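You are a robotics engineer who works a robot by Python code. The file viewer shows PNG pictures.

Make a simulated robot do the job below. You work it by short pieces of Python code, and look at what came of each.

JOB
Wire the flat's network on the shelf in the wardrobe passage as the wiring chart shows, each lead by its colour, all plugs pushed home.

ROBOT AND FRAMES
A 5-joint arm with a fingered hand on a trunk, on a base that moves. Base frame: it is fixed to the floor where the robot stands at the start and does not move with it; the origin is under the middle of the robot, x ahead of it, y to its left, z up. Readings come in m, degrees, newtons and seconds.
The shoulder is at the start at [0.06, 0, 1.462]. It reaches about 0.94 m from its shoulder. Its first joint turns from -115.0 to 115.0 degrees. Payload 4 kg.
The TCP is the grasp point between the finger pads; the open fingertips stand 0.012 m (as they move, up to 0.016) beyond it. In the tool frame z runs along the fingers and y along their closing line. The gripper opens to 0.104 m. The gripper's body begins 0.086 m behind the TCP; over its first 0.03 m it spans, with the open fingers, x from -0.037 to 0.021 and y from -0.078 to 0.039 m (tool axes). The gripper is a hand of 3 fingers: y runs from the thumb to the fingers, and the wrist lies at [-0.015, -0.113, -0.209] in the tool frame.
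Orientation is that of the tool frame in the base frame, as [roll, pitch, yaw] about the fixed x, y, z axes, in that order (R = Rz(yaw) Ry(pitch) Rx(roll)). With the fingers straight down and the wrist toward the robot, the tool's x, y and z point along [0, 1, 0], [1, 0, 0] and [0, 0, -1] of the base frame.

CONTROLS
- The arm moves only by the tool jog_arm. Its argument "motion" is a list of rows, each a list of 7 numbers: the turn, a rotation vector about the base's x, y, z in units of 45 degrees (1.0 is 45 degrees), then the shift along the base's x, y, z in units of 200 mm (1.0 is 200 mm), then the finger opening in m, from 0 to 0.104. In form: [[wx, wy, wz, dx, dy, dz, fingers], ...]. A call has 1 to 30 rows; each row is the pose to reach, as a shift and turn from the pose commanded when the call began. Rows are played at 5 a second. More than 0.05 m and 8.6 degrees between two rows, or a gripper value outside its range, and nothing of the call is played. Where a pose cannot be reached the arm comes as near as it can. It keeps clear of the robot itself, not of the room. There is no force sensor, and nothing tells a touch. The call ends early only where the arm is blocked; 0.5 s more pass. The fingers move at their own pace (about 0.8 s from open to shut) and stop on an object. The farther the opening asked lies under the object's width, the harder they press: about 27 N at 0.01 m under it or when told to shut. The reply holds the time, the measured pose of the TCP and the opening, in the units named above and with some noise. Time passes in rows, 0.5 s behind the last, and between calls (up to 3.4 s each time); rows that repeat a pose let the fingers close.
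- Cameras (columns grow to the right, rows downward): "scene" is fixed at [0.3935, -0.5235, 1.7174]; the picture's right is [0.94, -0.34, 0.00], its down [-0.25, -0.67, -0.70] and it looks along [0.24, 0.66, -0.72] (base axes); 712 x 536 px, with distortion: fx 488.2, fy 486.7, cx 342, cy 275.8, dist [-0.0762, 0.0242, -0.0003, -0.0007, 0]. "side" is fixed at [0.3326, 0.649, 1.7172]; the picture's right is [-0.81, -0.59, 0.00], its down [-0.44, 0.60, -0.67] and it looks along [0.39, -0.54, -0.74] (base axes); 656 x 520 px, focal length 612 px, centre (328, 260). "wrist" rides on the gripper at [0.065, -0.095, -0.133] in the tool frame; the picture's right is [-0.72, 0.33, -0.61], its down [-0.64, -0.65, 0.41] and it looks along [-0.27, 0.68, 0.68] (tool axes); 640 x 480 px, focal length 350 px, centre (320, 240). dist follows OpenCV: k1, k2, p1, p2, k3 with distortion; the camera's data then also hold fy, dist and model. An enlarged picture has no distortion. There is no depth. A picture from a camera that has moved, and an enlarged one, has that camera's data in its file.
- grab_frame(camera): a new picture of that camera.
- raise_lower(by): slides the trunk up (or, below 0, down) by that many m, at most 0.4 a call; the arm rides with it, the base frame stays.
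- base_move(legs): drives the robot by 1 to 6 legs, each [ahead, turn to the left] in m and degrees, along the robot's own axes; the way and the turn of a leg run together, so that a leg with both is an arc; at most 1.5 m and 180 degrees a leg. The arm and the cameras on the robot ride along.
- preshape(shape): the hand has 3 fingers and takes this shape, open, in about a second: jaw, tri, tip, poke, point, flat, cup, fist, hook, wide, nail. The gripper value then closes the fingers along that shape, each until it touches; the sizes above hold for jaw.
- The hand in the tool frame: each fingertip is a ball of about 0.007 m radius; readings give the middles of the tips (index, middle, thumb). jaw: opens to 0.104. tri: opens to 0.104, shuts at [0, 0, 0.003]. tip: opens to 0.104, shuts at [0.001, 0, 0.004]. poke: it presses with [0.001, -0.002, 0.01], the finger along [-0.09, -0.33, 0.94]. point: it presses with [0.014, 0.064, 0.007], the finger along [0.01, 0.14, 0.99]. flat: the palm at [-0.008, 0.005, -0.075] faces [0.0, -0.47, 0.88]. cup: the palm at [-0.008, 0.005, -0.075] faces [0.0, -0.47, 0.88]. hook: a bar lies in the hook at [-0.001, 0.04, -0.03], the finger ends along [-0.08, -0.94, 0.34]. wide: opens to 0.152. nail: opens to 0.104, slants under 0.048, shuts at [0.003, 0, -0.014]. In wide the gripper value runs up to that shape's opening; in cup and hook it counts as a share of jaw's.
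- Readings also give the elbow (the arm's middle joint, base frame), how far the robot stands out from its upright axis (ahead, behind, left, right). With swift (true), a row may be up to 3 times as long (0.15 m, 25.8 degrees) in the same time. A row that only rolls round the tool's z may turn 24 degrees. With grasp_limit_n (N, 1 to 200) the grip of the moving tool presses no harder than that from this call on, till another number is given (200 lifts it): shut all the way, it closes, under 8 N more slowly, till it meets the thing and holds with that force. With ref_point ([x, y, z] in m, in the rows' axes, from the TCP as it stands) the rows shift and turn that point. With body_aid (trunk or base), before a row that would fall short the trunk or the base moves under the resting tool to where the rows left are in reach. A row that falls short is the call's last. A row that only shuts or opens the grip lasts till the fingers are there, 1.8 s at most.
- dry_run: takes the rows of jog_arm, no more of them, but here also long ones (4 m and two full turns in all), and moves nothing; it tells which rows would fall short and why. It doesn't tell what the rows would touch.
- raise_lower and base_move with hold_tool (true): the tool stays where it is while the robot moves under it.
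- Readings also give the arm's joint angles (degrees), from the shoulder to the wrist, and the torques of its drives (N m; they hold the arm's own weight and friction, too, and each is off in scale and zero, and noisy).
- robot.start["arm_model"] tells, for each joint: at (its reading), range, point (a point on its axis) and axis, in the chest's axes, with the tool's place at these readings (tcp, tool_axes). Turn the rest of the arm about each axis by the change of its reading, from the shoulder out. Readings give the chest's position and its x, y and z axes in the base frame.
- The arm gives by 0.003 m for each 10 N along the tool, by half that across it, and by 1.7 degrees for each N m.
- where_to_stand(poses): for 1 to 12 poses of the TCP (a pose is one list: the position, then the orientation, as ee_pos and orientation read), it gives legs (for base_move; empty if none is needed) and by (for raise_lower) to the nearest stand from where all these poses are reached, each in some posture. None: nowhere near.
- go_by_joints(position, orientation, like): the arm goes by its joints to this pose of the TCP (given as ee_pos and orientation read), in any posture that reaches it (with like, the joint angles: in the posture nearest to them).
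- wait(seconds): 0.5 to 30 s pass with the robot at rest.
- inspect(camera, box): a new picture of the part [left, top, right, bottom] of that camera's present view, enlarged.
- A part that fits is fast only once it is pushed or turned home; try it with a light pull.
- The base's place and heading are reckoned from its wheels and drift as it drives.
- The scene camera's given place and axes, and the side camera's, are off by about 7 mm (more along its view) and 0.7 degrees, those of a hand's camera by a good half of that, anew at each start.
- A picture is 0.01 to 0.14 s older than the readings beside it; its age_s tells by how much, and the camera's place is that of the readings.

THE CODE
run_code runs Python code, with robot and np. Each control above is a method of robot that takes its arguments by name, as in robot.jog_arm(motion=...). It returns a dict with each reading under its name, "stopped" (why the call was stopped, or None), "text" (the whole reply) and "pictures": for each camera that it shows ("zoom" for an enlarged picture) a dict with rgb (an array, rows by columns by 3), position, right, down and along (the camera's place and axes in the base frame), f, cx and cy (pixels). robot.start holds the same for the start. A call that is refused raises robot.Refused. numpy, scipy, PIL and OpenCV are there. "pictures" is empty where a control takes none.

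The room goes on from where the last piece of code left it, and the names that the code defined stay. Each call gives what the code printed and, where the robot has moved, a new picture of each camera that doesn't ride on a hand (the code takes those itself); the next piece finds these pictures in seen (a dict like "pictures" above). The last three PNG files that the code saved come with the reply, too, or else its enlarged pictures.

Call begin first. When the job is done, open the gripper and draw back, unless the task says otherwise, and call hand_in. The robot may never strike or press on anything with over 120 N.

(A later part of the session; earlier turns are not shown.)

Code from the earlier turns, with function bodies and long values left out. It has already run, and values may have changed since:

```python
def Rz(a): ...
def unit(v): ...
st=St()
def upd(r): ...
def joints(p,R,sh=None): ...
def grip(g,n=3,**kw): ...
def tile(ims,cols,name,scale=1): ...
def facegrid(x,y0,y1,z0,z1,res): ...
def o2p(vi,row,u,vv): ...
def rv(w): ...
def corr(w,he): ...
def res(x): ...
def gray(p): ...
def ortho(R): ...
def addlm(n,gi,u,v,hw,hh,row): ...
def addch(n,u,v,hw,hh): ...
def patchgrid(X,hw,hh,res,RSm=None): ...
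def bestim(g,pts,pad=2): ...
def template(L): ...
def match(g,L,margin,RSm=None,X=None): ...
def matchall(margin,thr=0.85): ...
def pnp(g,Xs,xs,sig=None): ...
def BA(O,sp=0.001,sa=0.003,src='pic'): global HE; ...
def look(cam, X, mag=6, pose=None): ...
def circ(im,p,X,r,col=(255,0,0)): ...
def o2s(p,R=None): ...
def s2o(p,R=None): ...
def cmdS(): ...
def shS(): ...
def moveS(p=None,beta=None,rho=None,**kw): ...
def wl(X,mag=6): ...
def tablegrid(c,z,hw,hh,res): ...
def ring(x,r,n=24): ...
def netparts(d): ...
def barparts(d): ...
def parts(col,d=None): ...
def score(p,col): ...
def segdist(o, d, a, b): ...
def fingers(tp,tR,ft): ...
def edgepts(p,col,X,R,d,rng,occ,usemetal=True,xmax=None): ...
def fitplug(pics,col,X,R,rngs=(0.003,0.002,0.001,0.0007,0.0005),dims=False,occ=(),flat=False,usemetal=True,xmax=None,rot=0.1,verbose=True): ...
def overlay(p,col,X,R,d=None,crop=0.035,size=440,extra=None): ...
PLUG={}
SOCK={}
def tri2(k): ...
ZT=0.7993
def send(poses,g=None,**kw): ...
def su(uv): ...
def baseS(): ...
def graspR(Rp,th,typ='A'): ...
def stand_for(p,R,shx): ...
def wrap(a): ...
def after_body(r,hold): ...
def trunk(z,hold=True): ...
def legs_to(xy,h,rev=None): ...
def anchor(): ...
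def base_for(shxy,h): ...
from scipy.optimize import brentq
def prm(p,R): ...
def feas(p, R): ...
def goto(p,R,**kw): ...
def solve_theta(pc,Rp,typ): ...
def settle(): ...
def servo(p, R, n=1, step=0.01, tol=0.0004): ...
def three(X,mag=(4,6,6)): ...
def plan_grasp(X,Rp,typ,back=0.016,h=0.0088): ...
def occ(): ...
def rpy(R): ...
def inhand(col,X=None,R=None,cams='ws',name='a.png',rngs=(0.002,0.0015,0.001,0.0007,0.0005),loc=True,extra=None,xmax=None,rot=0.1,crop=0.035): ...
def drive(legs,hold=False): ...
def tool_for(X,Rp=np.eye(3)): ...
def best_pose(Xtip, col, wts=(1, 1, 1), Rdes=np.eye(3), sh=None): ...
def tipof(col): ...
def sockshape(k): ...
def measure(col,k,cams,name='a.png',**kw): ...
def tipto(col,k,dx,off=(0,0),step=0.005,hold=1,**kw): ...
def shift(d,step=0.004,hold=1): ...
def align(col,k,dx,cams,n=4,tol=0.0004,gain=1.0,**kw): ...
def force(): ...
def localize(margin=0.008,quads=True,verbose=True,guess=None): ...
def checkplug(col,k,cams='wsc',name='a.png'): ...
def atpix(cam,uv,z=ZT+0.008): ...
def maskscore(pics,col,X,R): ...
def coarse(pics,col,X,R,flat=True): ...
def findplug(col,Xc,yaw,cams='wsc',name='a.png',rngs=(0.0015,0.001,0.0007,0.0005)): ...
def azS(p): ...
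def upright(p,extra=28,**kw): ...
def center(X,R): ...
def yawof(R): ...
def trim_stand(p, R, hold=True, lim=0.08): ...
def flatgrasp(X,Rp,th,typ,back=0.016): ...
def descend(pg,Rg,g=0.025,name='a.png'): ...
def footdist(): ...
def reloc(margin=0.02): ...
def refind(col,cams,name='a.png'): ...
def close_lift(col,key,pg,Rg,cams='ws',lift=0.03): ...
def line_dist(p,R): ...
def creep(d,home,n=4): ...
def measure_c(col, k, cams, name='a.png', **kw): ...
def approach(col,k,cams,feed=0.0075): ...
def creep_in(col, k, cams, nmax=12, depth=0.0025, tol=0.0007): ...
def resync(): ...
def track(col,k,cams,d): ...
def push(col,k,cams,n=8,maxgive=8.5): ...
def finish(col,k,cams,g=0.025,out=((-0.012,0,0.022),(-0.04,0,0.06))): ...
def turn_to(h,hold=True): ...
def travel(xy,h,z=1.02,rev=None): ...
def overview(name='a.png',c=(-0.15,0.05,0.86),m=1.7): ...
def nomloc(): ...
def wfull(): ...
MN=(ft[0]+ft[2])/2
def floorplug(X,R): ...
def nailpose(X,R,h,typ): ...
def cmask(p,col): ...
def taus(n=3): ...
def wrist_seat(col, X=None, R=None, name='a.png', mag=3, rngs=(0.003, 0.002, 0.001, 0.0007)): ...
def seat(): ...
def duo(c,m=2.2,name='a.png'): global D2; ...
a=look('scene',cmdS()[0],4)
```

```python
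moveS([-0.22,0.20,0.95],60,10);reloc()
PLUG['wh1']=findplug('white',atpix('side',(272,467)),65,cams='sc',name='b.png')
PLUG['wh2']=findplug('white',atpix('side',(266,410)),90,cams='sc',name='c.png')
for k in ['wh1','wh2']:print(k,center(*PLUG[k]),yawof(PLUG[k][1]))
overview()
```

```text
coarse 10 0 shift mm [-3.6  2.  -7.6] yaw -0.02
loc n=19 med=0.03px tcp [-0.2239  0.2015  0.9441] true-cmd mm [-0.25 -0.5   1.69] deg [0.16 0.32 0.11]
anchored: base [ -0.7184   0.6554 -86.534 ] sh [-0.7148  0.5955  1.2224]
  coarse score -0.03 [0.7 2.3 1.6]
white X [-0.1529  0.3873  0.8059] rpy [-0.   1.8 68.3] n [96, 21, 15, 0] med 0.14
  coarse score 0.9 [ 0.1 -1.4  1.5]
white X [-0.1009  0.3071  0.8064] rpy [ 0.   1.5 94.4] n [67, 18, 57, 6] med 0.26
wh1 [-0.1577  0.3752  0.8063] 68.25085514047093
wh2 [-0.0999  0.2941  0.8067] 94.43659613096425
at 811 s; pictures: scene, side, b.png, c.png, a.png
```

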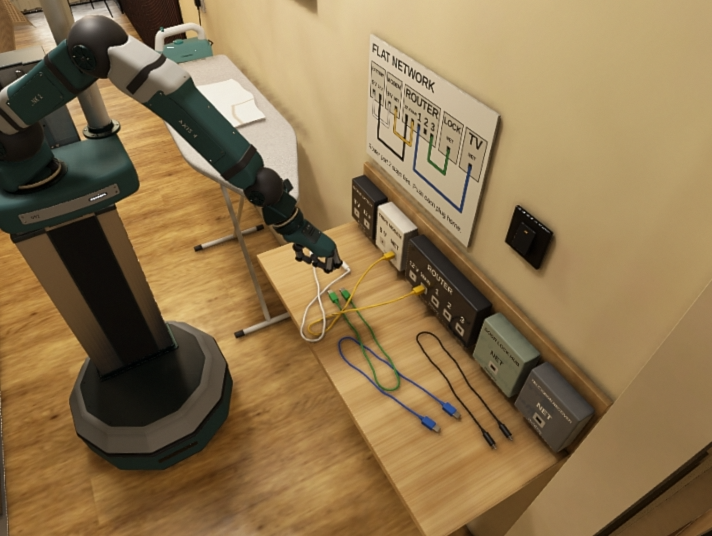

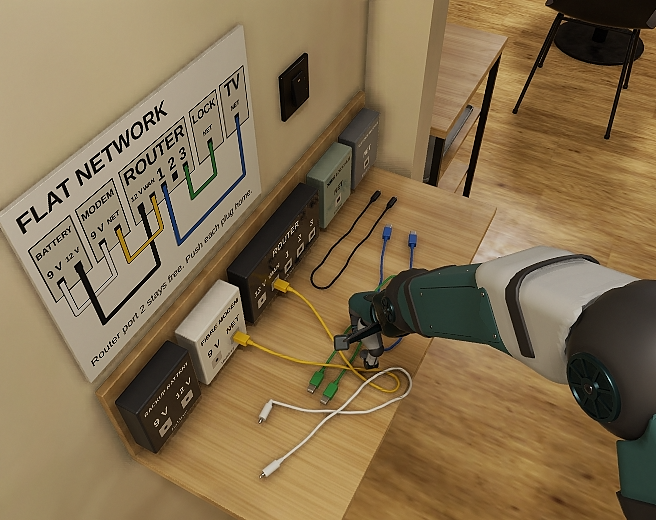

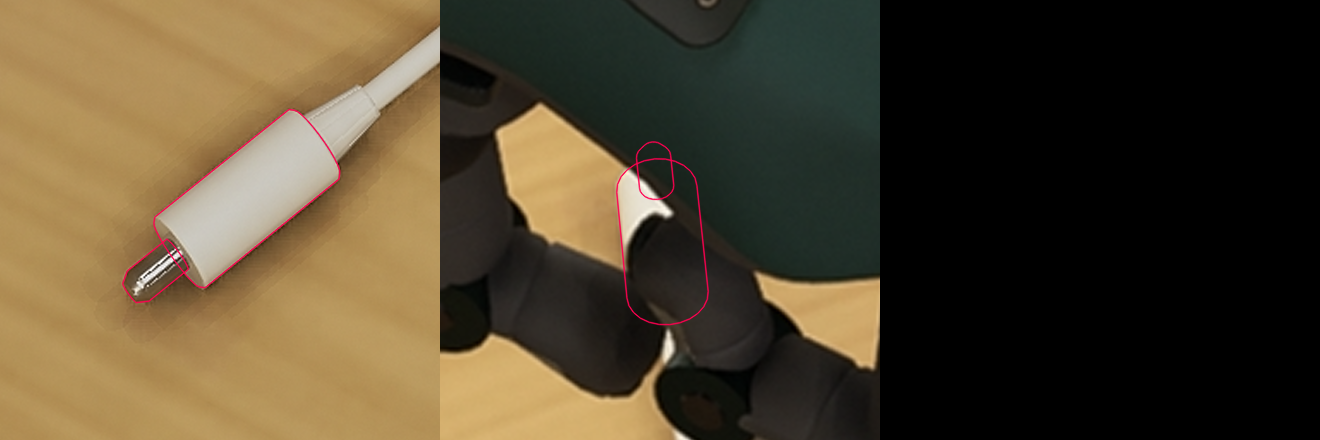

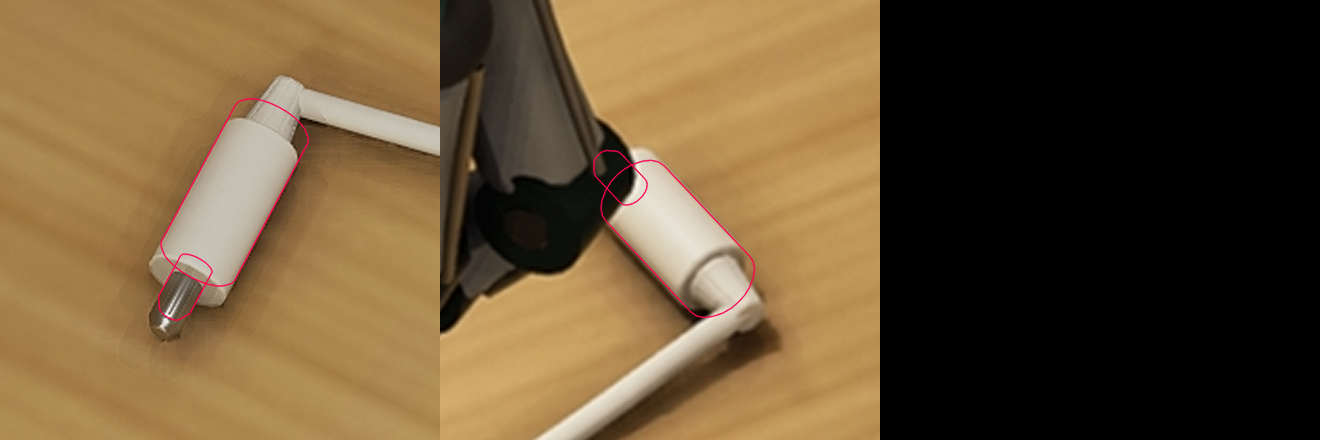

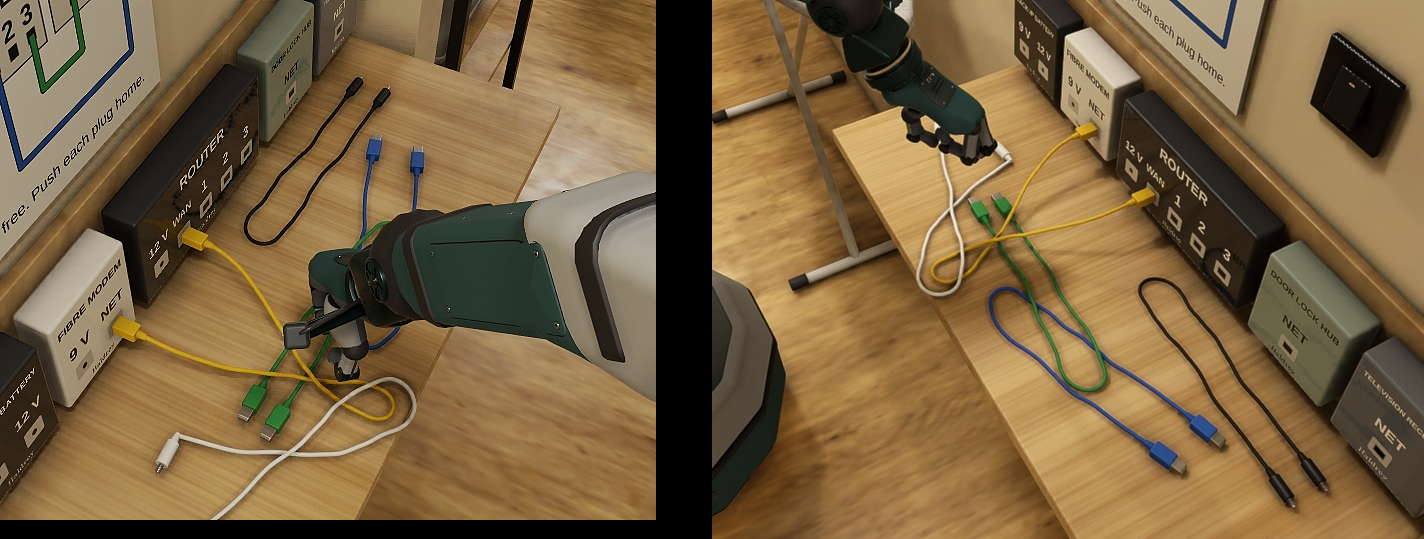

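```python
X,R=PLUG['wh1']
for th in [30,35,40,45]:
    pc=X-Rz(yawof(R))[:,0]*0.016;pc[2]=ZT+0.006;Rg=graspR(Rz(yawof(R)),th,'A');pg=pc-Rg@MN
    print(th,stand_for(pg,Rg,-0.66))
print(baseS(),shS(),footdist())
```

```text
30 (array([-0.66  ,  0.2356]), np.float64(11.814043795888498), np.float64(0.36164168583168976), array([-0.306 ,  0.3096,  0.9658]))
35 (array([-0.66  ,  0.2001]), np.float64(15.526006520484762), np.float64(0.3621723466526037), array([-0.311 ,  0.297 ,  0.9554]))
40 (array([-0.66  ,  0.1687]), np.float64(18.713580223817814), np.float64(0.36350511206391856), array([-0.3157,  0.2853,  0.9438]))
45 (array([-0.66  ,  0.1412]), np.float64(21.427939507357898), np.float64(0.36525962953974345), array([-0.32  ,  0.2746,  0.9311]))
[ -0.7184   0.6554 -86.534 ] [-0.7148  0.5955  1.2224] 0.41701060869512896
at 811 s; pictures: none, as the robot has not moved
```

```python
travel(base_for([-0.68,0.162],-50),-50)
moveS([-0.22,0.25,0.93],60,55);reloc()
PLUG['wh1']=findplug('white',center(*PLUG['wh1']),68,cams='ws',name='b.png')
X,R=PLUG['wh1'];R=Rz(yawof(R))
def nailpose2(X,R,back,h,typ):
    R=Rz(yawof(R));pc=X-R[:,0]*back;pc[2]=ZT+h
    th=brentq(lambda th:prm(pc-graspR(R,th,typ)@MN,graspR(R,th,typ))[3],-35,75);Rg=graspR(R,th,typ)
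    print('theta',round(th,1),'joints',joints(*s2o(pc-Rg@MN,Rg)).round(2));return pc-Rg@MN,Rg
pg,Rg=nailpose2(X,R,0.015,0.006,'A');st.typ='A'
overview()
```

```text
base [ -0.7184   0.6554 -89.9687] sh [-0.7184  0.5954  1.2224]
base [ -0.7145   0.2086 -89.4527] sh [-0.7139  0.1486  1.2224]
base [ -0.7146   0.2085 -50.2717] sh [-0.6763  0.1623  1.2223]
coarse 11 0 shift mm [ 0.6 -6.3  0.2] yaw -0.25
loc n=17 med=0.03px tcp [-0.2193  0.2442  0.929 ] true-cmd mm [ 0.07  0.47 -1.12] deg [-0.09 -0.22 -0.08]
anchored: base [ -0.7142   0.2054 -49.7653] sh [-0.6755  0.1596  1.2215]
  coarse score 0.96 [-0.  -0.3  0.2]
white X [-0.1529  0.3873  0.8061] rpy [ 0.   0.9 68.7] n [117, 29, 96, 24] med 0.45
theta 40.1 joints [ 27.64 -12.76  94.87 -44.44  54.42   0.47]
at 827 s; pictures: scene, side, b.png, a.png
```

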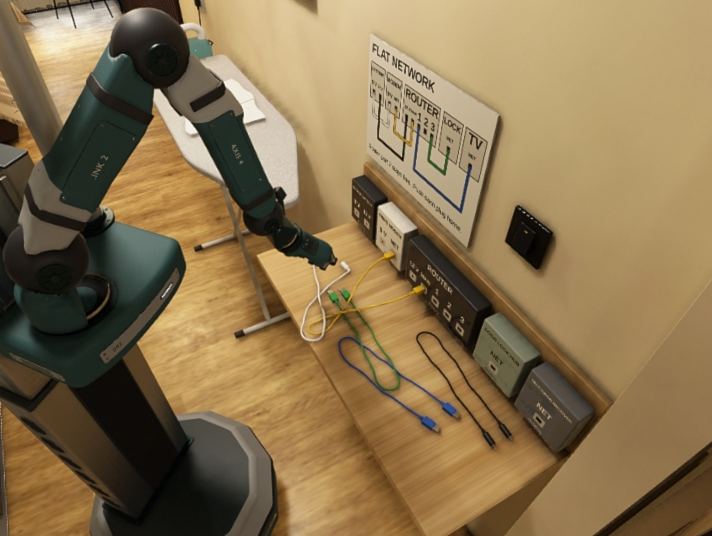

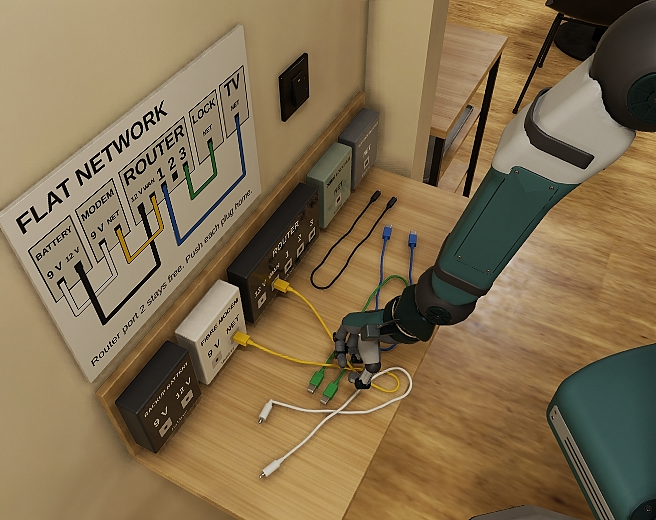

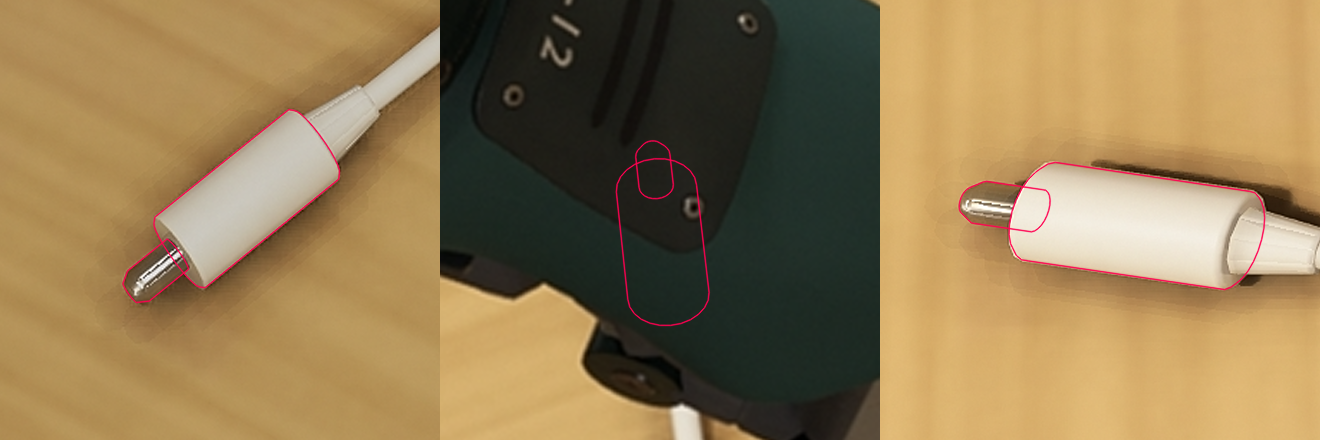

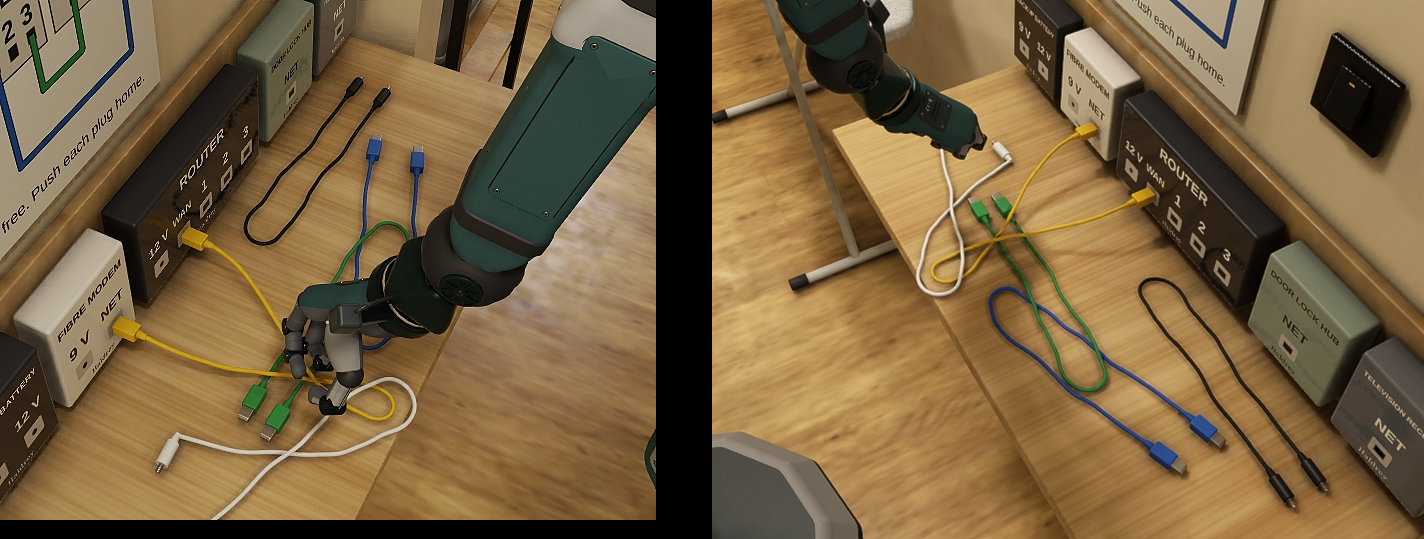

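```python
grip(0.024,3);print(st.r['fingertips'])
goto(pg+[0,0,0.08],Rg);servo(pg+[0,0,0.03],Rg,0,step=0.02);servo(pg+[0,0,0.008],Rg,0,step=0.006)
print(taus())
tile(three(center(X,R),mag=(3,6,6)),3,'a.png',0.8)
```

```text
[[0.0022, 0.0194, -0.0134], [-0.0078, -0.0024, -0.0477], [0.0016, -0.02, -0.0152]]
servo err mm [-0.33  2.66  1.12] deg [ 0.14  0.11 -0.14]
servo err mm [-0.58 -0.06 -0.72] deg [ 0.03  0.04 -0.31]
[-14.44    -1.2633  -0.9133]
at 833 s; pictures: scene, side, a.png
```

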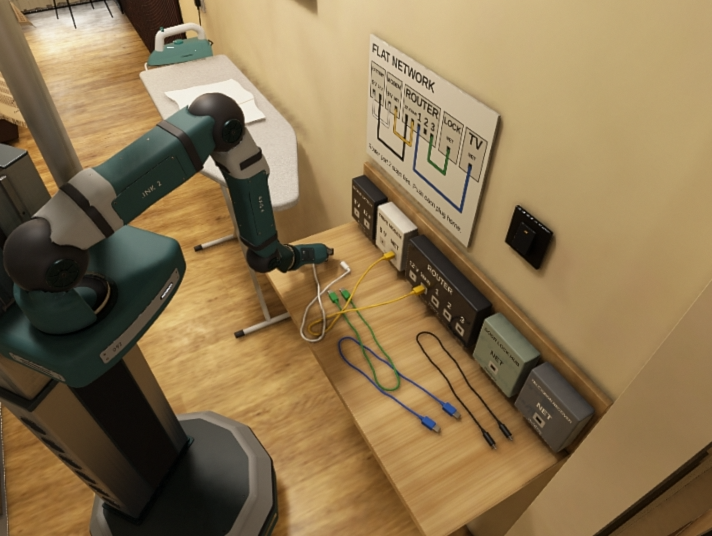

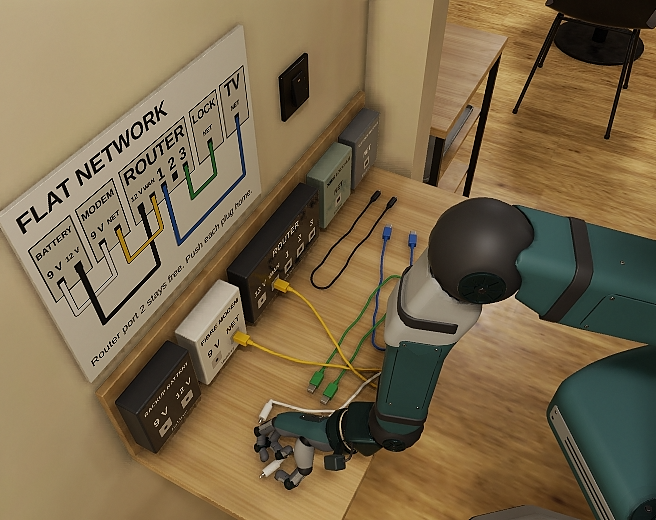

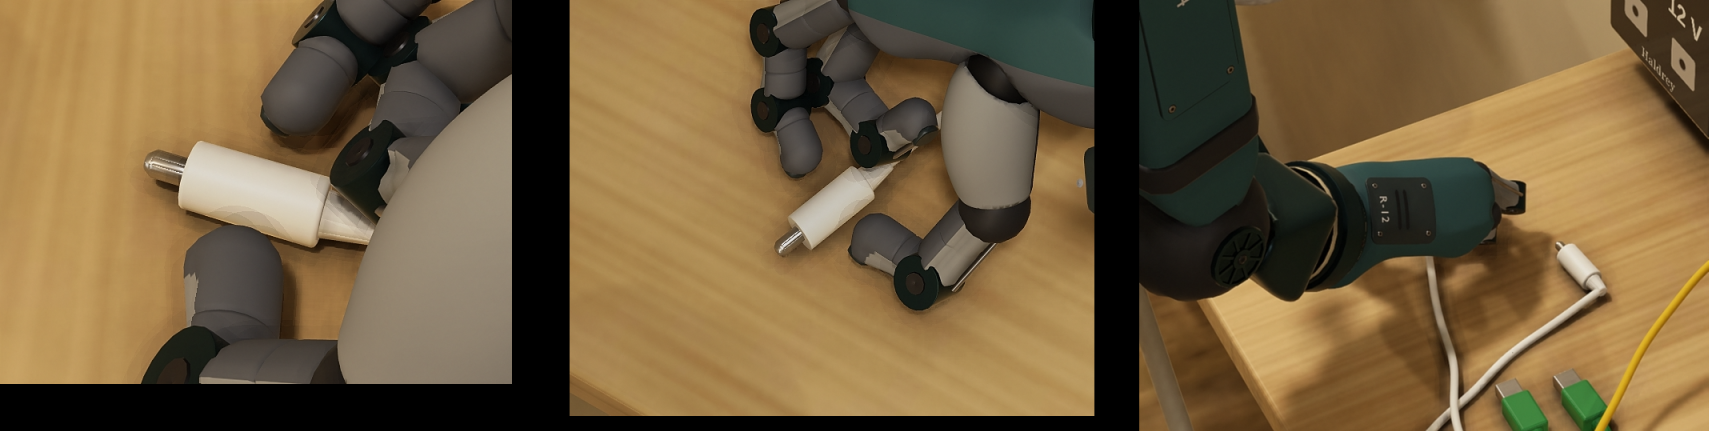

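```python
t0=taus(2)
for dz in [0.005,0.003,0.0015,0.0,-0.0015]:
    goto(pg+[0,0,dz],Rg,step=0.003,hold=1);t=taus(2);localize(0.005,verbose=False)
    ft=np.array(st.r['fingertips']);print(dz,(t-t0).round(2),'tip heights mm',(((st.tp+ft@st.tR.T)[:,2]-ZT)*1000).round(1))
    if t[0]-t0[0]>2.0:break
for lim in [5,10]:
    grip(0.0,4,grasp_limit_n=lim);print(lim,st.w,st.r['fingertips'])
inhand('white',*PLUG['wh1'],cams='ws',name='b.png')
ft=np.array(st.r['fingertips']);print('tips in plug frame',((st.tp+ft@st.tR.T-st.pX)@Rz(yawof(st.pR))*1000).round(1))
```

```text
0.005 [ 0.27 -0.49  0.12] tip heights mm [11.6 29.8 11.7]
0.003 [0.49 0.12 0.3 ] tip heights mm [ 9.8 28.  10. ]
0.0015 [1.02 0.33 0.38] tip heights mm [ 9.1 27.2  9.2]
0.0 [1.89 0.48 1.01] tip heights mm [ 7.6 26.7  9.5]
-0.0015 [3.16 0.72 1.35] tip heights mm [ 8.5 26.5  9.3]
5 0.0114 [[0.0039, 0.0079, -0.0129], [-0.0091, -0.0038, -0.0477], [0.0031, -0.0178, -0.0157]]
10 0.0052 [[0.0027, 0.008, -0.0136], [-0.0097, -0.0024, -0.0581], [0.0033, -0.0135, -0.0145]]
localize failed 1
white X [-0.1531  0.3894  0.8068] rpy [-0.2  0.7 66.7] n [69, 21, 34, 23] med 0.55
  pinch in plug frame mm [ -9.3  -3.2 -13.6] a_tool [0.756 0.03  0.654] b_tool [ 0.023 -1.     0.018] w 0.0052
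tips in plug frame [[-17.8 -11.4   1. ]
 [-56.3  -2.   27. ]
 [-18.6  10.1   2. ]]
at 846 s; pictures: scene, side, b.png
```

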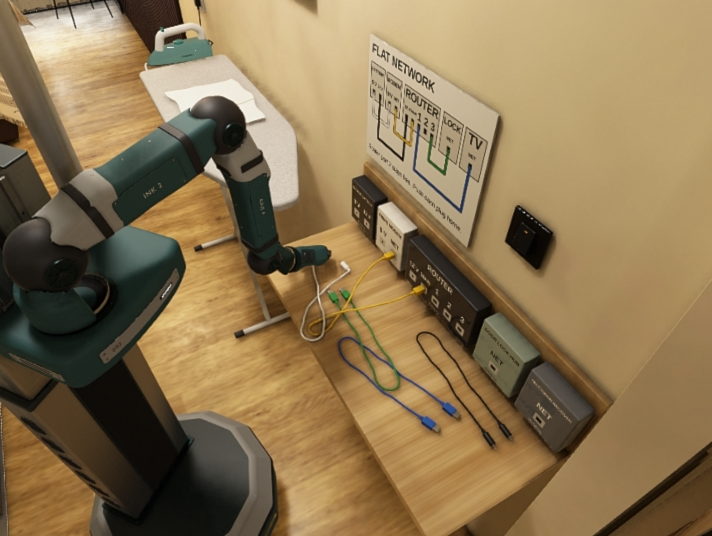

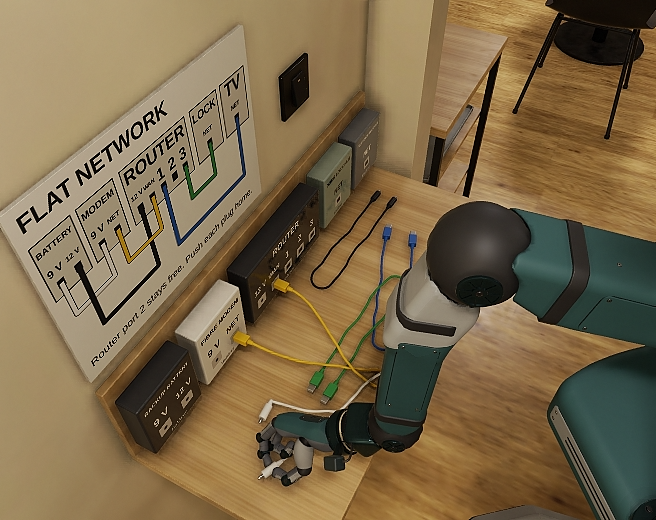

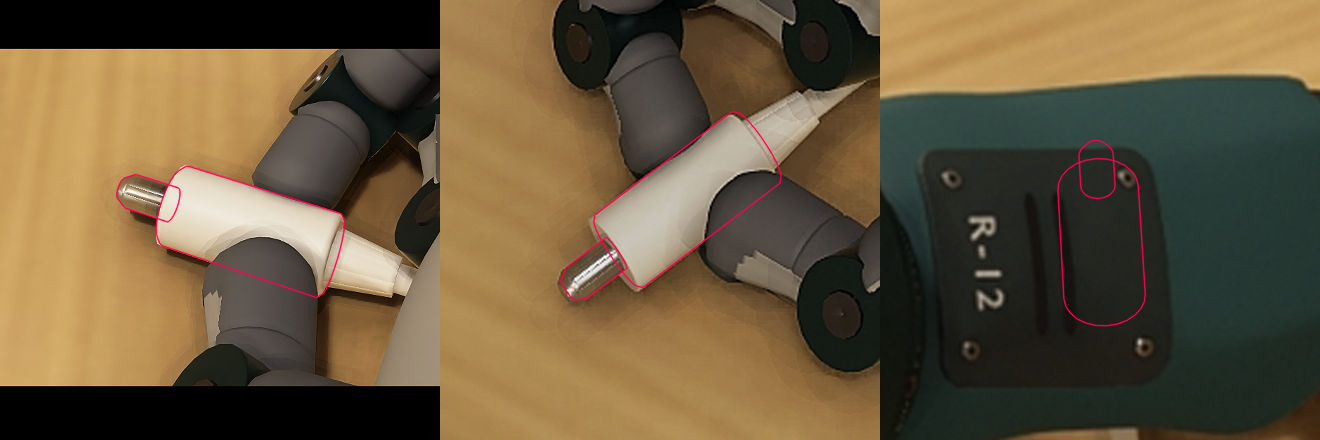

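```python
def tipsrel():
    ft=np.array(st.r['fingertips']);R=st.pR;a=R[:,0];y=st.tR[:,1];c=unit(np.cross(a,-y if st.typ=='A' else y));b=np.cross(c,a)
    print('  tips in plug frame',((st.tp+ft[[0,2]]@st.tR.T-st.pX)@np.array([a,b,c]).T*1000).round(1).tolist(),'theta',np.degrees(np.arcsin(st.hR[2,0])).round(1))
moveS(cmdS()[0]+[0,0,0.02],step=0.005,hold=1)
inhand('white',cams='ws',name='b.png');tipsrel()
upd(robot.wait(seconds=6))
inhand('white',cams='ws',name='a.png');tipsrel()
```

```text
white X [-0.1544  0.3899  0.8235] rpy [ 0.1  0.6 68.7] n [60, 26, 42, 24] med 0.57
  pinch in plug frame mm [ -9.5  -3.  -12.3] a_tool [ 0.759 -0.009  0.651] b_tool [-0.006 -1.    -0.007] w 0.0053
  tips in plug frame [[-18.4, -10.9, 2.0], [-18.3, 10.6, 3.1]] theta 40.6
white X [-0.1546  0.3903  0.8233] rpy [ 0.1  0.5 68.7] n [62, 26, 44, 26] med 0.61
  pinch in plug frame mm [ -9.5  -3.  -12.5] a_tool [ 0.76  -0.009  0.65 ] b_tool [-0.005 -1.    -0.007] w 0.0053
  tips in plug frame [[-18.3, -10.9, 1.9], [-19.5, 11.4, 2.4]] theta 40.5
at 853 s; pictures: scene, side, b.png, a.png
```

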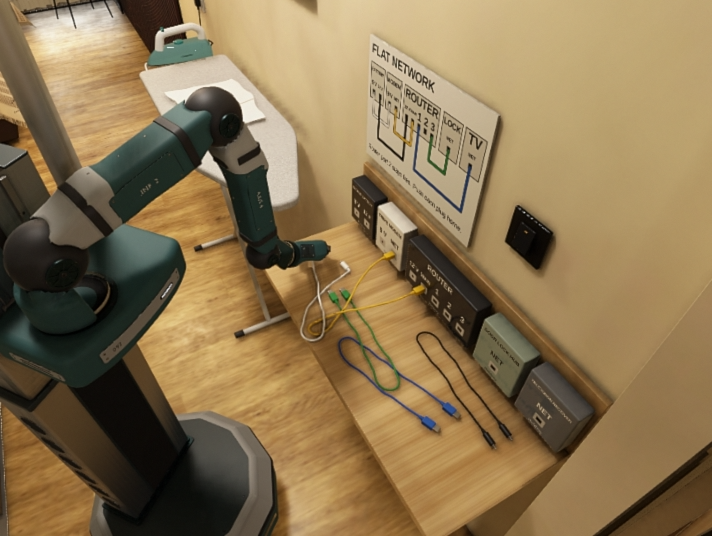

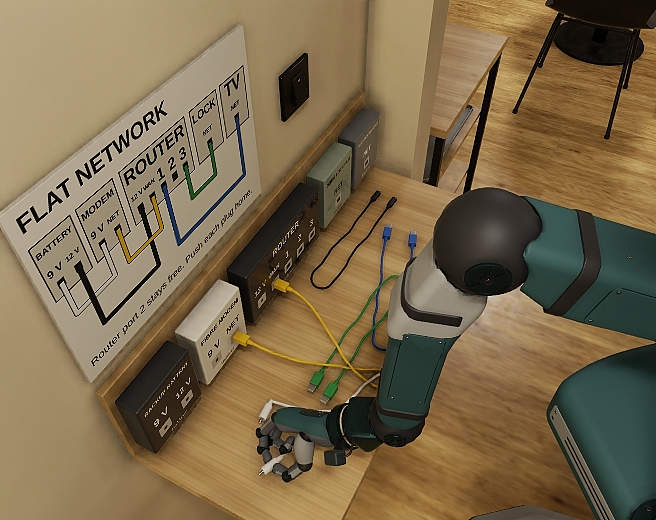

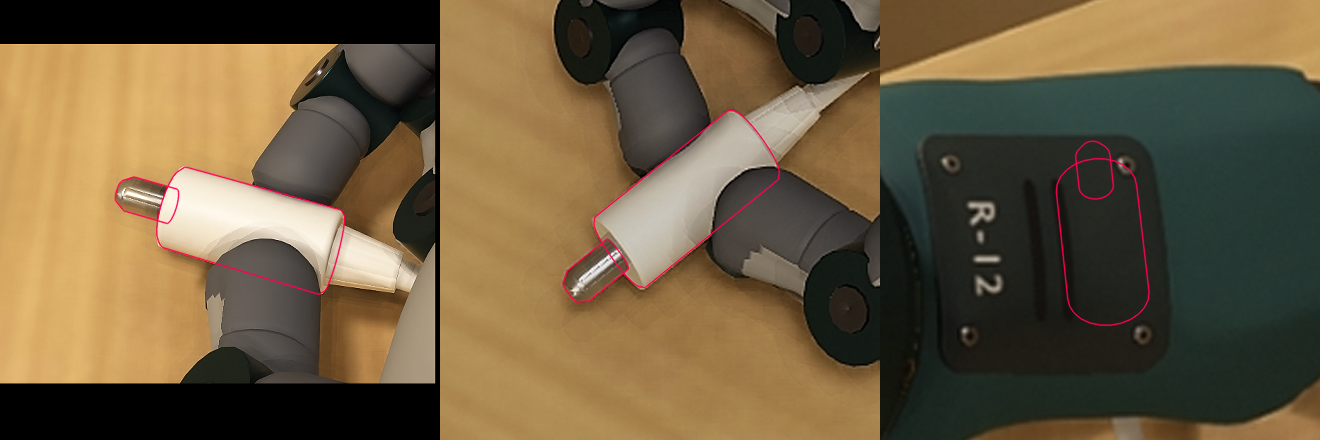

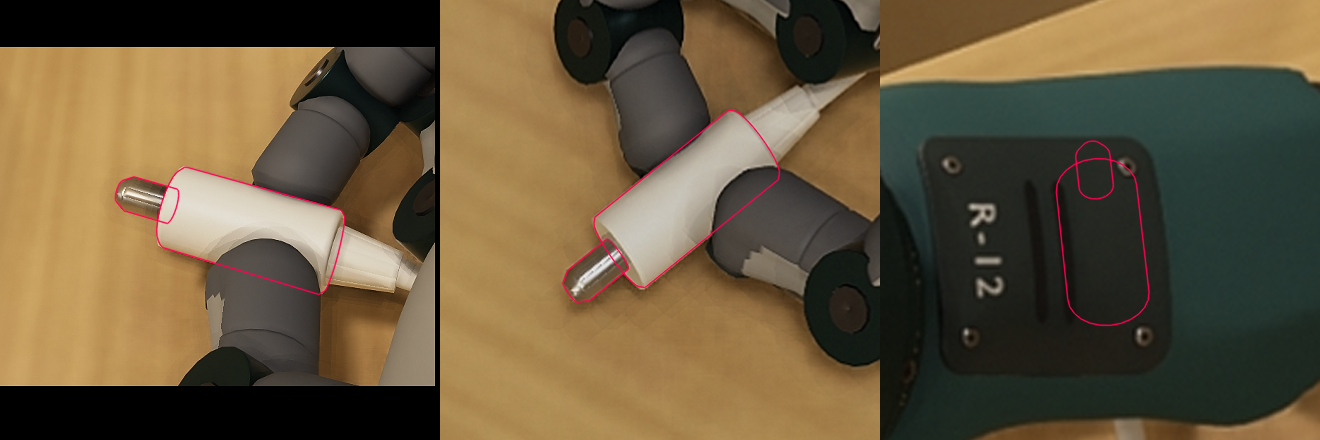

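```python
st.dR=np.eye(3)
def carry(col,Xtip,yaw1=0,n=8,step=0.012):
    # keep the plug level while it turns and travels
    t0=tipof(col);y0=yawof(st.pR);P=[]
    c0=st.cmd_p.copy(),st.cmd_R.copy()
    for s in np.linspace(0,1,n+1)[1:]:
        p,R,x,e=best_pose(t0+(np.array(Xtip)-t0)*s,col,Rdes=Rz(y0+(yaw1-y0)*s));P.append((p,x));st.cmd_p,st.cmd_R=s2o(p,R)
        print(p.round(3),x.round(1),e,joints(*s2o(p,R)).round(2))
    st.cmd_p,st.cmd_R=c0
    return P
P=carry('white',SOCK['bat9']+[-0.035,0,0])
```

```text
[-0.146  0.382  0.818] [46.7 67.2] [13.2  0.  60.1] [ 27.2  -19.32  94.76 -28.7   67.19   0.47]
[-0.136  0.387  0.823] [52.4 78.7] [22.5  0.  51.6] [ 27.37 -20.7   91.77 -18.69  78.67   0.49]
[-0.124  0.392  0.828] [55.8 89.6] [29.8  0.  43. ] [ 27.68 -21.23  88.98 -11.91  89.64   0.5 ]
[-0.112  0.398  0.834] [ 57.9 100.4] [36.   0.  34.4] [ 28.1  -21.32  86.39  -7.17 100.39   0.51]
[-0.099  0.403  0.839] [ 58.9 111.1] [41.7  0.  25.8] [ 28.59 -21.14  83.95  -3.9  111.05   0.52]
[-0.085  0.409  0.845] [ 59.  121.7] [47.2  0.  17.2] [ 29.14 -20.74  81.59  -1.84 121.71   0.53]
[-0.071  0.415  0.851] [ 58.2 132.4] [52.8  0.   8.6] [ 29.72 -20.13  79.31  -0.96 132.44   0.54]
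[-0.055  0.421  0.857] [ 56.4 143.3] [59.  0.  0.] [ 30.3  -19.28  77.13  -1.45 143.33   0.55]
at 853 s; pictures: none, as the robot has not moved
```

```python
moveS(cmdS()[0]+[0,0,0.015],step=0.005)
for i,(p,x) in enumerate(P):moveS(p+[0,0,0.015*(1-(i+1)/len(P))],x[0],x[1],step=0.008,astep=3)
grip(0.0,2)
measure('white','bat9','ws',name='a.png');tipsrel()
```

```text
white X [-0.043   0.4125  0.8623] rpy [58.7  0.4  0.6] n [28, 25, 41, 24] med 0.38
  pinch in plug frame mm [ -9.6  -2.9 -11.6] a_tool [ 0.753 -0.008  0.659] b_tool [-0.005 -1.    -0.006] w 0.005
  TIP - socket mm [-34.23  -0.94  -2.36] rpy [58.7  0.4  0.6] tau [ -0.21 -16.46  -3.76  -0.57  -0.06]
  tips in plug frame [[-18.6, -10.9, 2.7], [-20.1, 10.8, 4.0]] theta 41.2
at 865 s; pictures: scene, side, a.png
```

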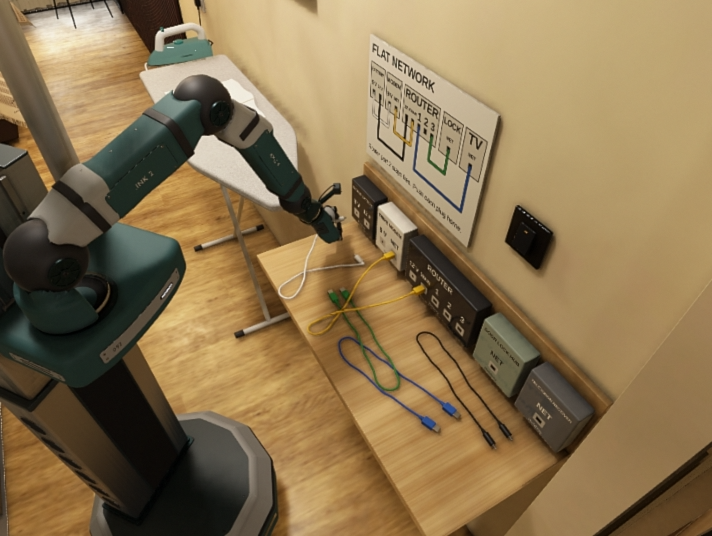

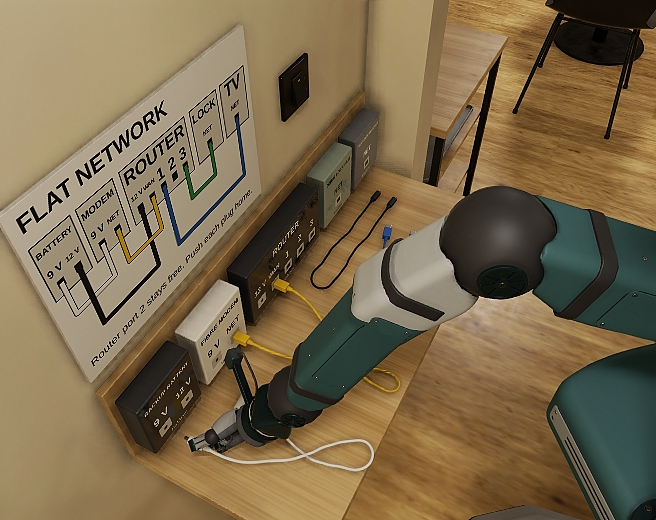

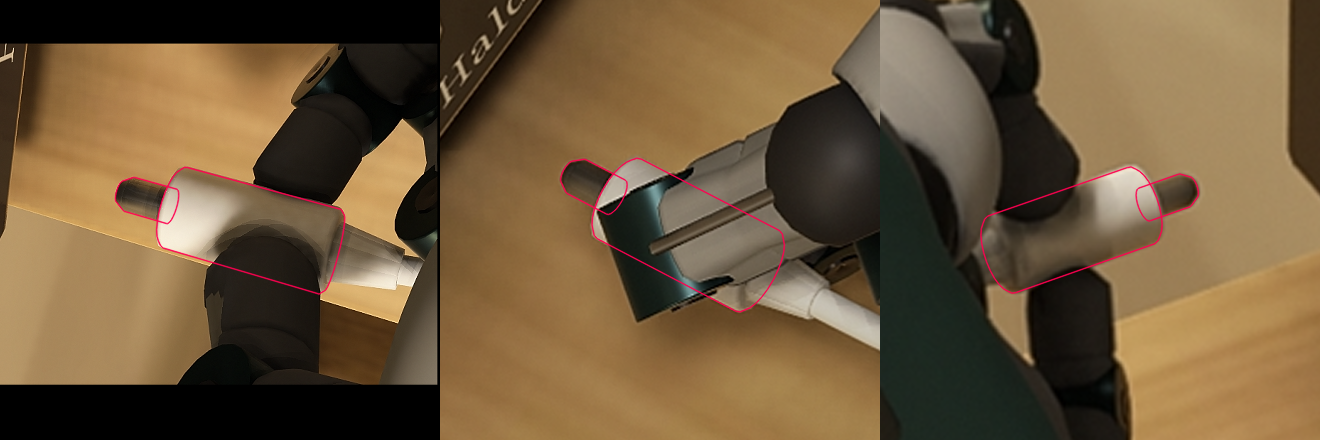

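```python
measure('white','bat9','wsc',name=None)
tipto('white','bat9',-0.015);measure('white','bat9','wsc',name=None)
tipto('white','bat9',-0.006);measure('white','bat9','wsc',name='a.png');tipsrel()
```

```text
white X [-0.043   0.4125  0.8623] rpy [58.7  0.5  0.7] n [31, 25, 41, 24, 23, 22] med 0.4
  pinch in plug frame mm [ -9.6  -3.  -11.7] a_tool [ 0.752 -0.007  0.66 ] b_tool [-0.004 -1.    -0.006] w 0.005
  TIP - socket mm [-34.24  -0.96  -2.32] rpy [58.7  0.5  0.7] tau [ -0.21 -16.46  -3.76  -0.57  -0.06]
plan beta,rho [ 55.8 143.6] plug rpy [59.1  0.  -0. ] D 0.561
white X [-0.0238  0.413   0.8654] rpy [59.4 -0.7  0.3] n [29, 25, 39, 20, 25, 19] med 0.39
  pinch in plug frame mm [ -9.5  -3.  -11.4] a_tool [ 0.748 -0.023  0.663] b_tool [-0.017 -1.    -0.017] w 0.0049
  TIP - socket mm [-15.05  -0.48   0.91] rpy [59.4 -0.7  0.3] tau [  0.43 -16.23  -4.11  -0.65  -0.08]
plan beta,rho [ 56.5 143.6] plug rpy [59.1  0.  -0. ] D 0.571
white X [-0.0157  0.4145  0.8651] rpy [59.  -0.5  0.5] n [27, 25, 29, 16, 31, 18] med 0.5
  pinch in plug frame mm [ -9.6  -3.  -11.4] a_tool [ 0.749 -0.033  0.662] b_tool [-0.023 -0.999 -0.023] w 0.0049
  TIP - socket mm [-6.86  1.03  0.56] rpy [59.  -0.5  0.5] tau [ -0.36 -16.91  -3.82  -0.64  -0.08]
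  tips in plug frame [[-18.8, -10.7, 2.8], [-19.2, 11.5, 2.4]] theta 41.5
at 867 s; pictures: scene, side, a.png
```

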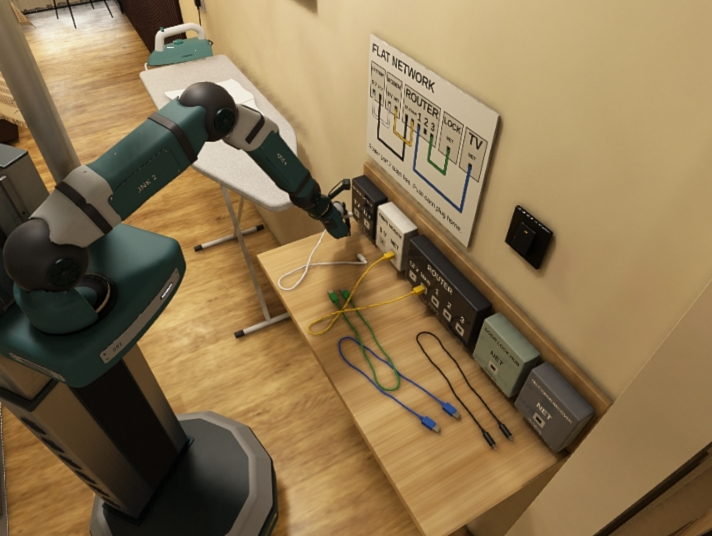

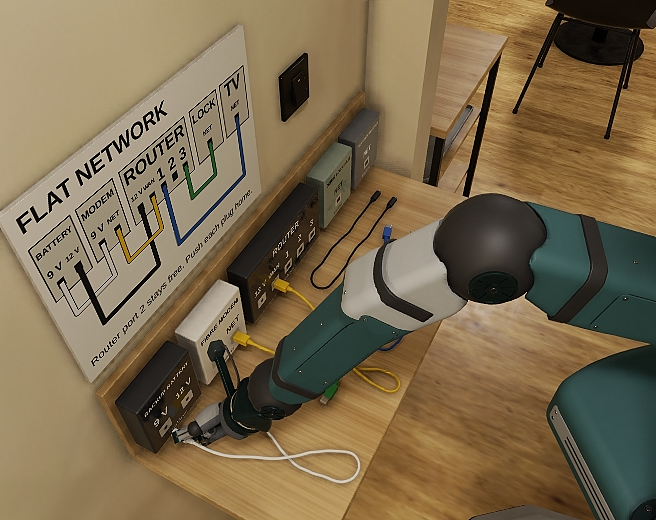

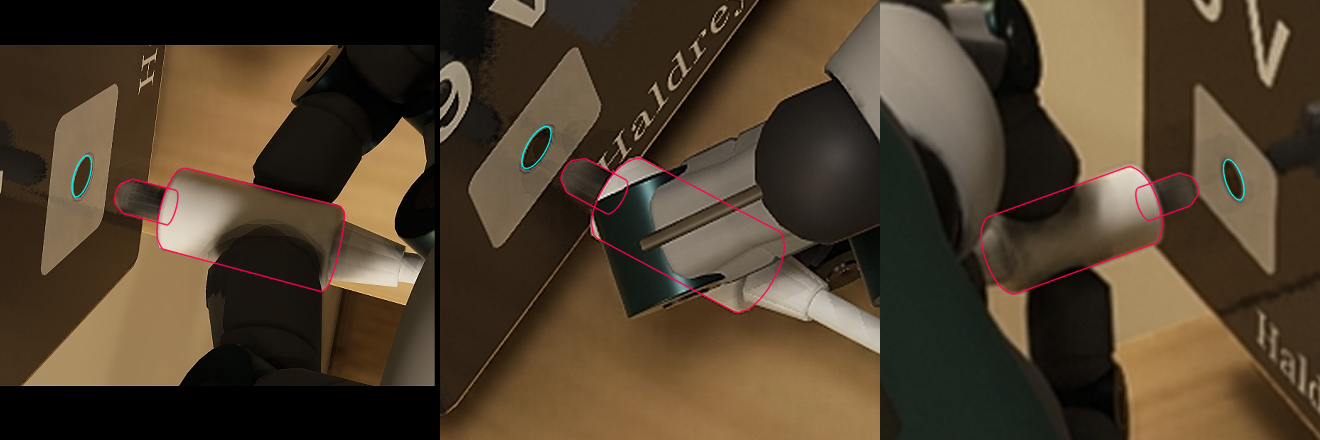

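```python
print(creep_in('white','bat9','wsc',depth=0.0025));tipsrel()
```

```text
tip mm [-3.38 -0.34 -0.54] rpy [59.   0.1  0.2] give [-1.5  0.6  0.6] tau [ -0.16 -16.46  -4.14]
tip mm [-1.85 -0.3   1.08] rpy [58.9 -0.1  0.2] give [-1.   0.8 -0.7] tau [  0.05 -16.68  -4.  ]
tip mm [-1.28  0.2  -0.5 ] rpy [59.  -0.2  0.2] give [-1.5  0.6  0.1] tau [ -0.23 -16.93  -4.04]
tip mm [-0.31  0.09  0.04] rpy [58.9 -1.7  0.4] give [-0.6  0.6  0.6] tau [ -0.03 -17.17  -3.87]
tip mm [0.26 0.08 0.08] rpy [58.9 -0.4  1.2] give [ 0.7  0.9 -0.2] tau [  0.28 -17.58  -4.16]
tip mm [2.01 0.08 0.29] rpy [58.9 -2.9  3.2] give [0.9 0.9 0.5] tau [  1.13 -17.19  -5.43]
tip mm [3.55 0.06 0.35] rpy [58.8 -2.2  3.9] give [0.9 1.2 0.1] tau [  1.71 -18.89  -6.07]
True
  tips in plug frame [[-16.7, -9.8, 1.9], [-18.3, 11.8, 3.3]] theta 43.6
at 873 s; pictures: scene, side, a.png
```

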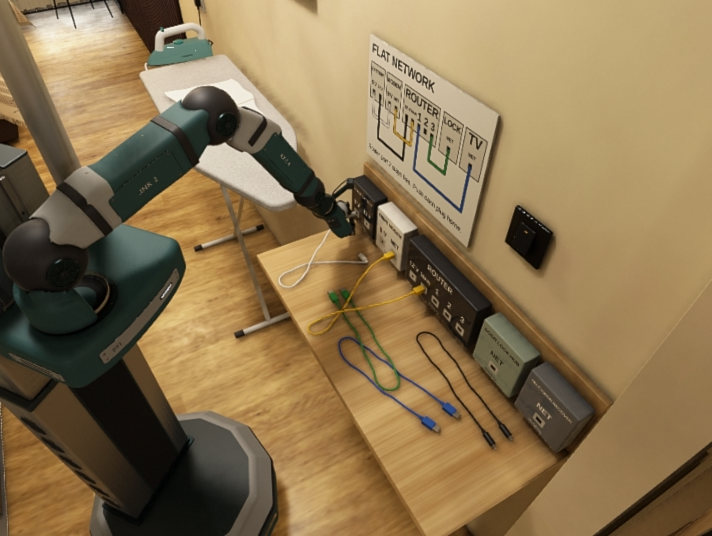

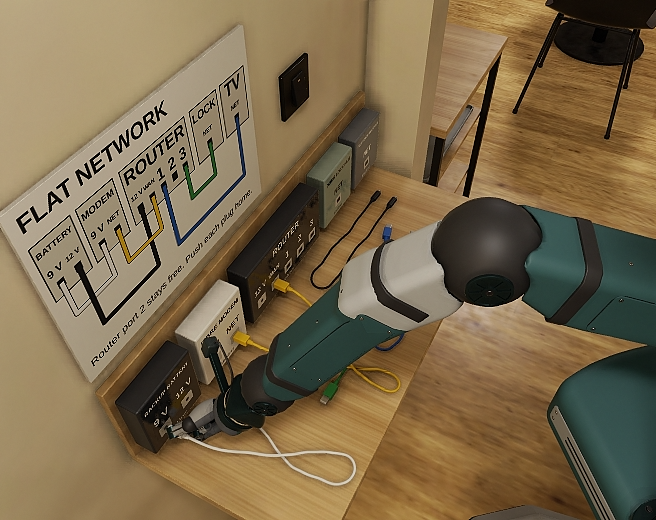

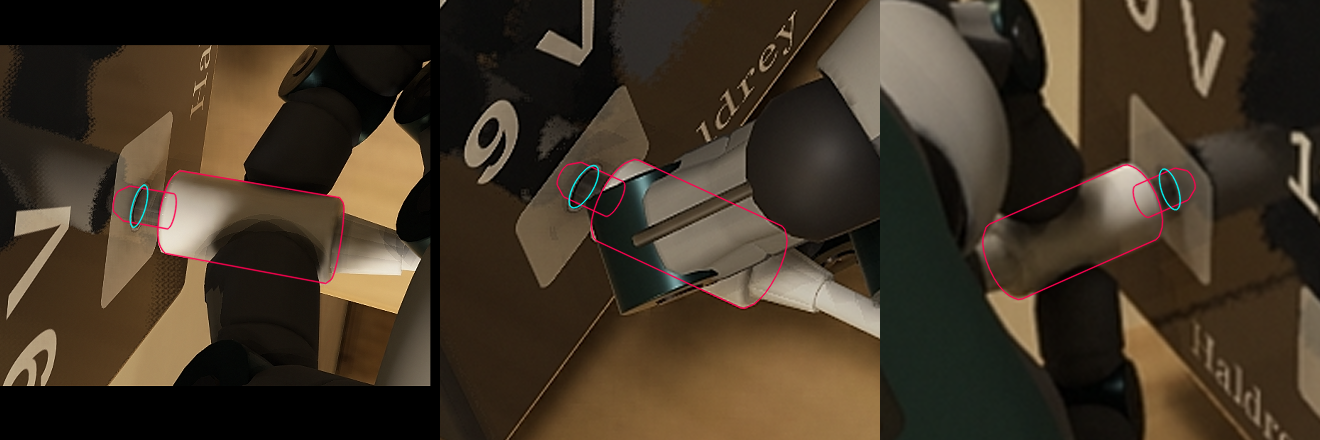

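```python
def bpush(col,k,cams,n=3,feed=0.002,gain=0.8):
    for i in range(n):
        a=st.pR[:,0];x,gv=track(col,k,cams,[feed,gain*0.027*a[1],gain*0.027*a[2]]);tipsrel()
        if x>-0.0007 or gv>7 or np.linalg.norm(st.pR[1:,0])>0.15:break
bpush('white','bat9','wsc',n=1,feed=0.001);bpush('white','bat9','wsc',n=3)
```

```text
shoulder mm [-4.77 -0.33  0.11] rpy [58.9 -3.4  3. ] give [1.3 2.3 0.9] pinch [ -8.9  -2.7 -11.6] tau [  1.36 -19.23  -6.6   -2.1 ]
  tips in plug frame [[-17.6, -10.9, 2.9], [-18.4, 12.6, 2.7]] theta 42.2
shoulder mm [-4.08 -0.11  0.08] rpy [59.  -2.5  1.6] give [2.3 2.6 2.1] pinch [ -8.6  -2.6 -11.9] tau [  0.83 -19.51  -6.95  -2.32]
  tips in plug frame [[-16.9, -11.0, 2.7], [-16.9, 10.9, 3.7]] theta 41.6
shoulder mm [-3.58 -0.14  0.29] rpy [58.9 -1.3  2. ] give [3.4 3.2 2.4] pinch [ -7.9  -2.3 -11.8] tau [  2.29 -21.74  -8.42  -3.17]
  tips in plug frame [[-16.4, -10.8, 2.7], [-17.7, 12.1, 3.5]] theta 42.6
localize failed 2
shoulder mm [-1.1  -0.03  0.52] rpy [59.  -0.6  0.2] give [2.8 3.2 2.4] pinch [ -8.   -2.1 -12.1] tau [  0.8  -21.27  -8.56  -2.99]
  tips in plug frame [[-16.0, -10.7, 2.6], [-18.0, 10.5, 4.2]] theta 41.5
at 876 s; pictures: scene, side, a.png
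```

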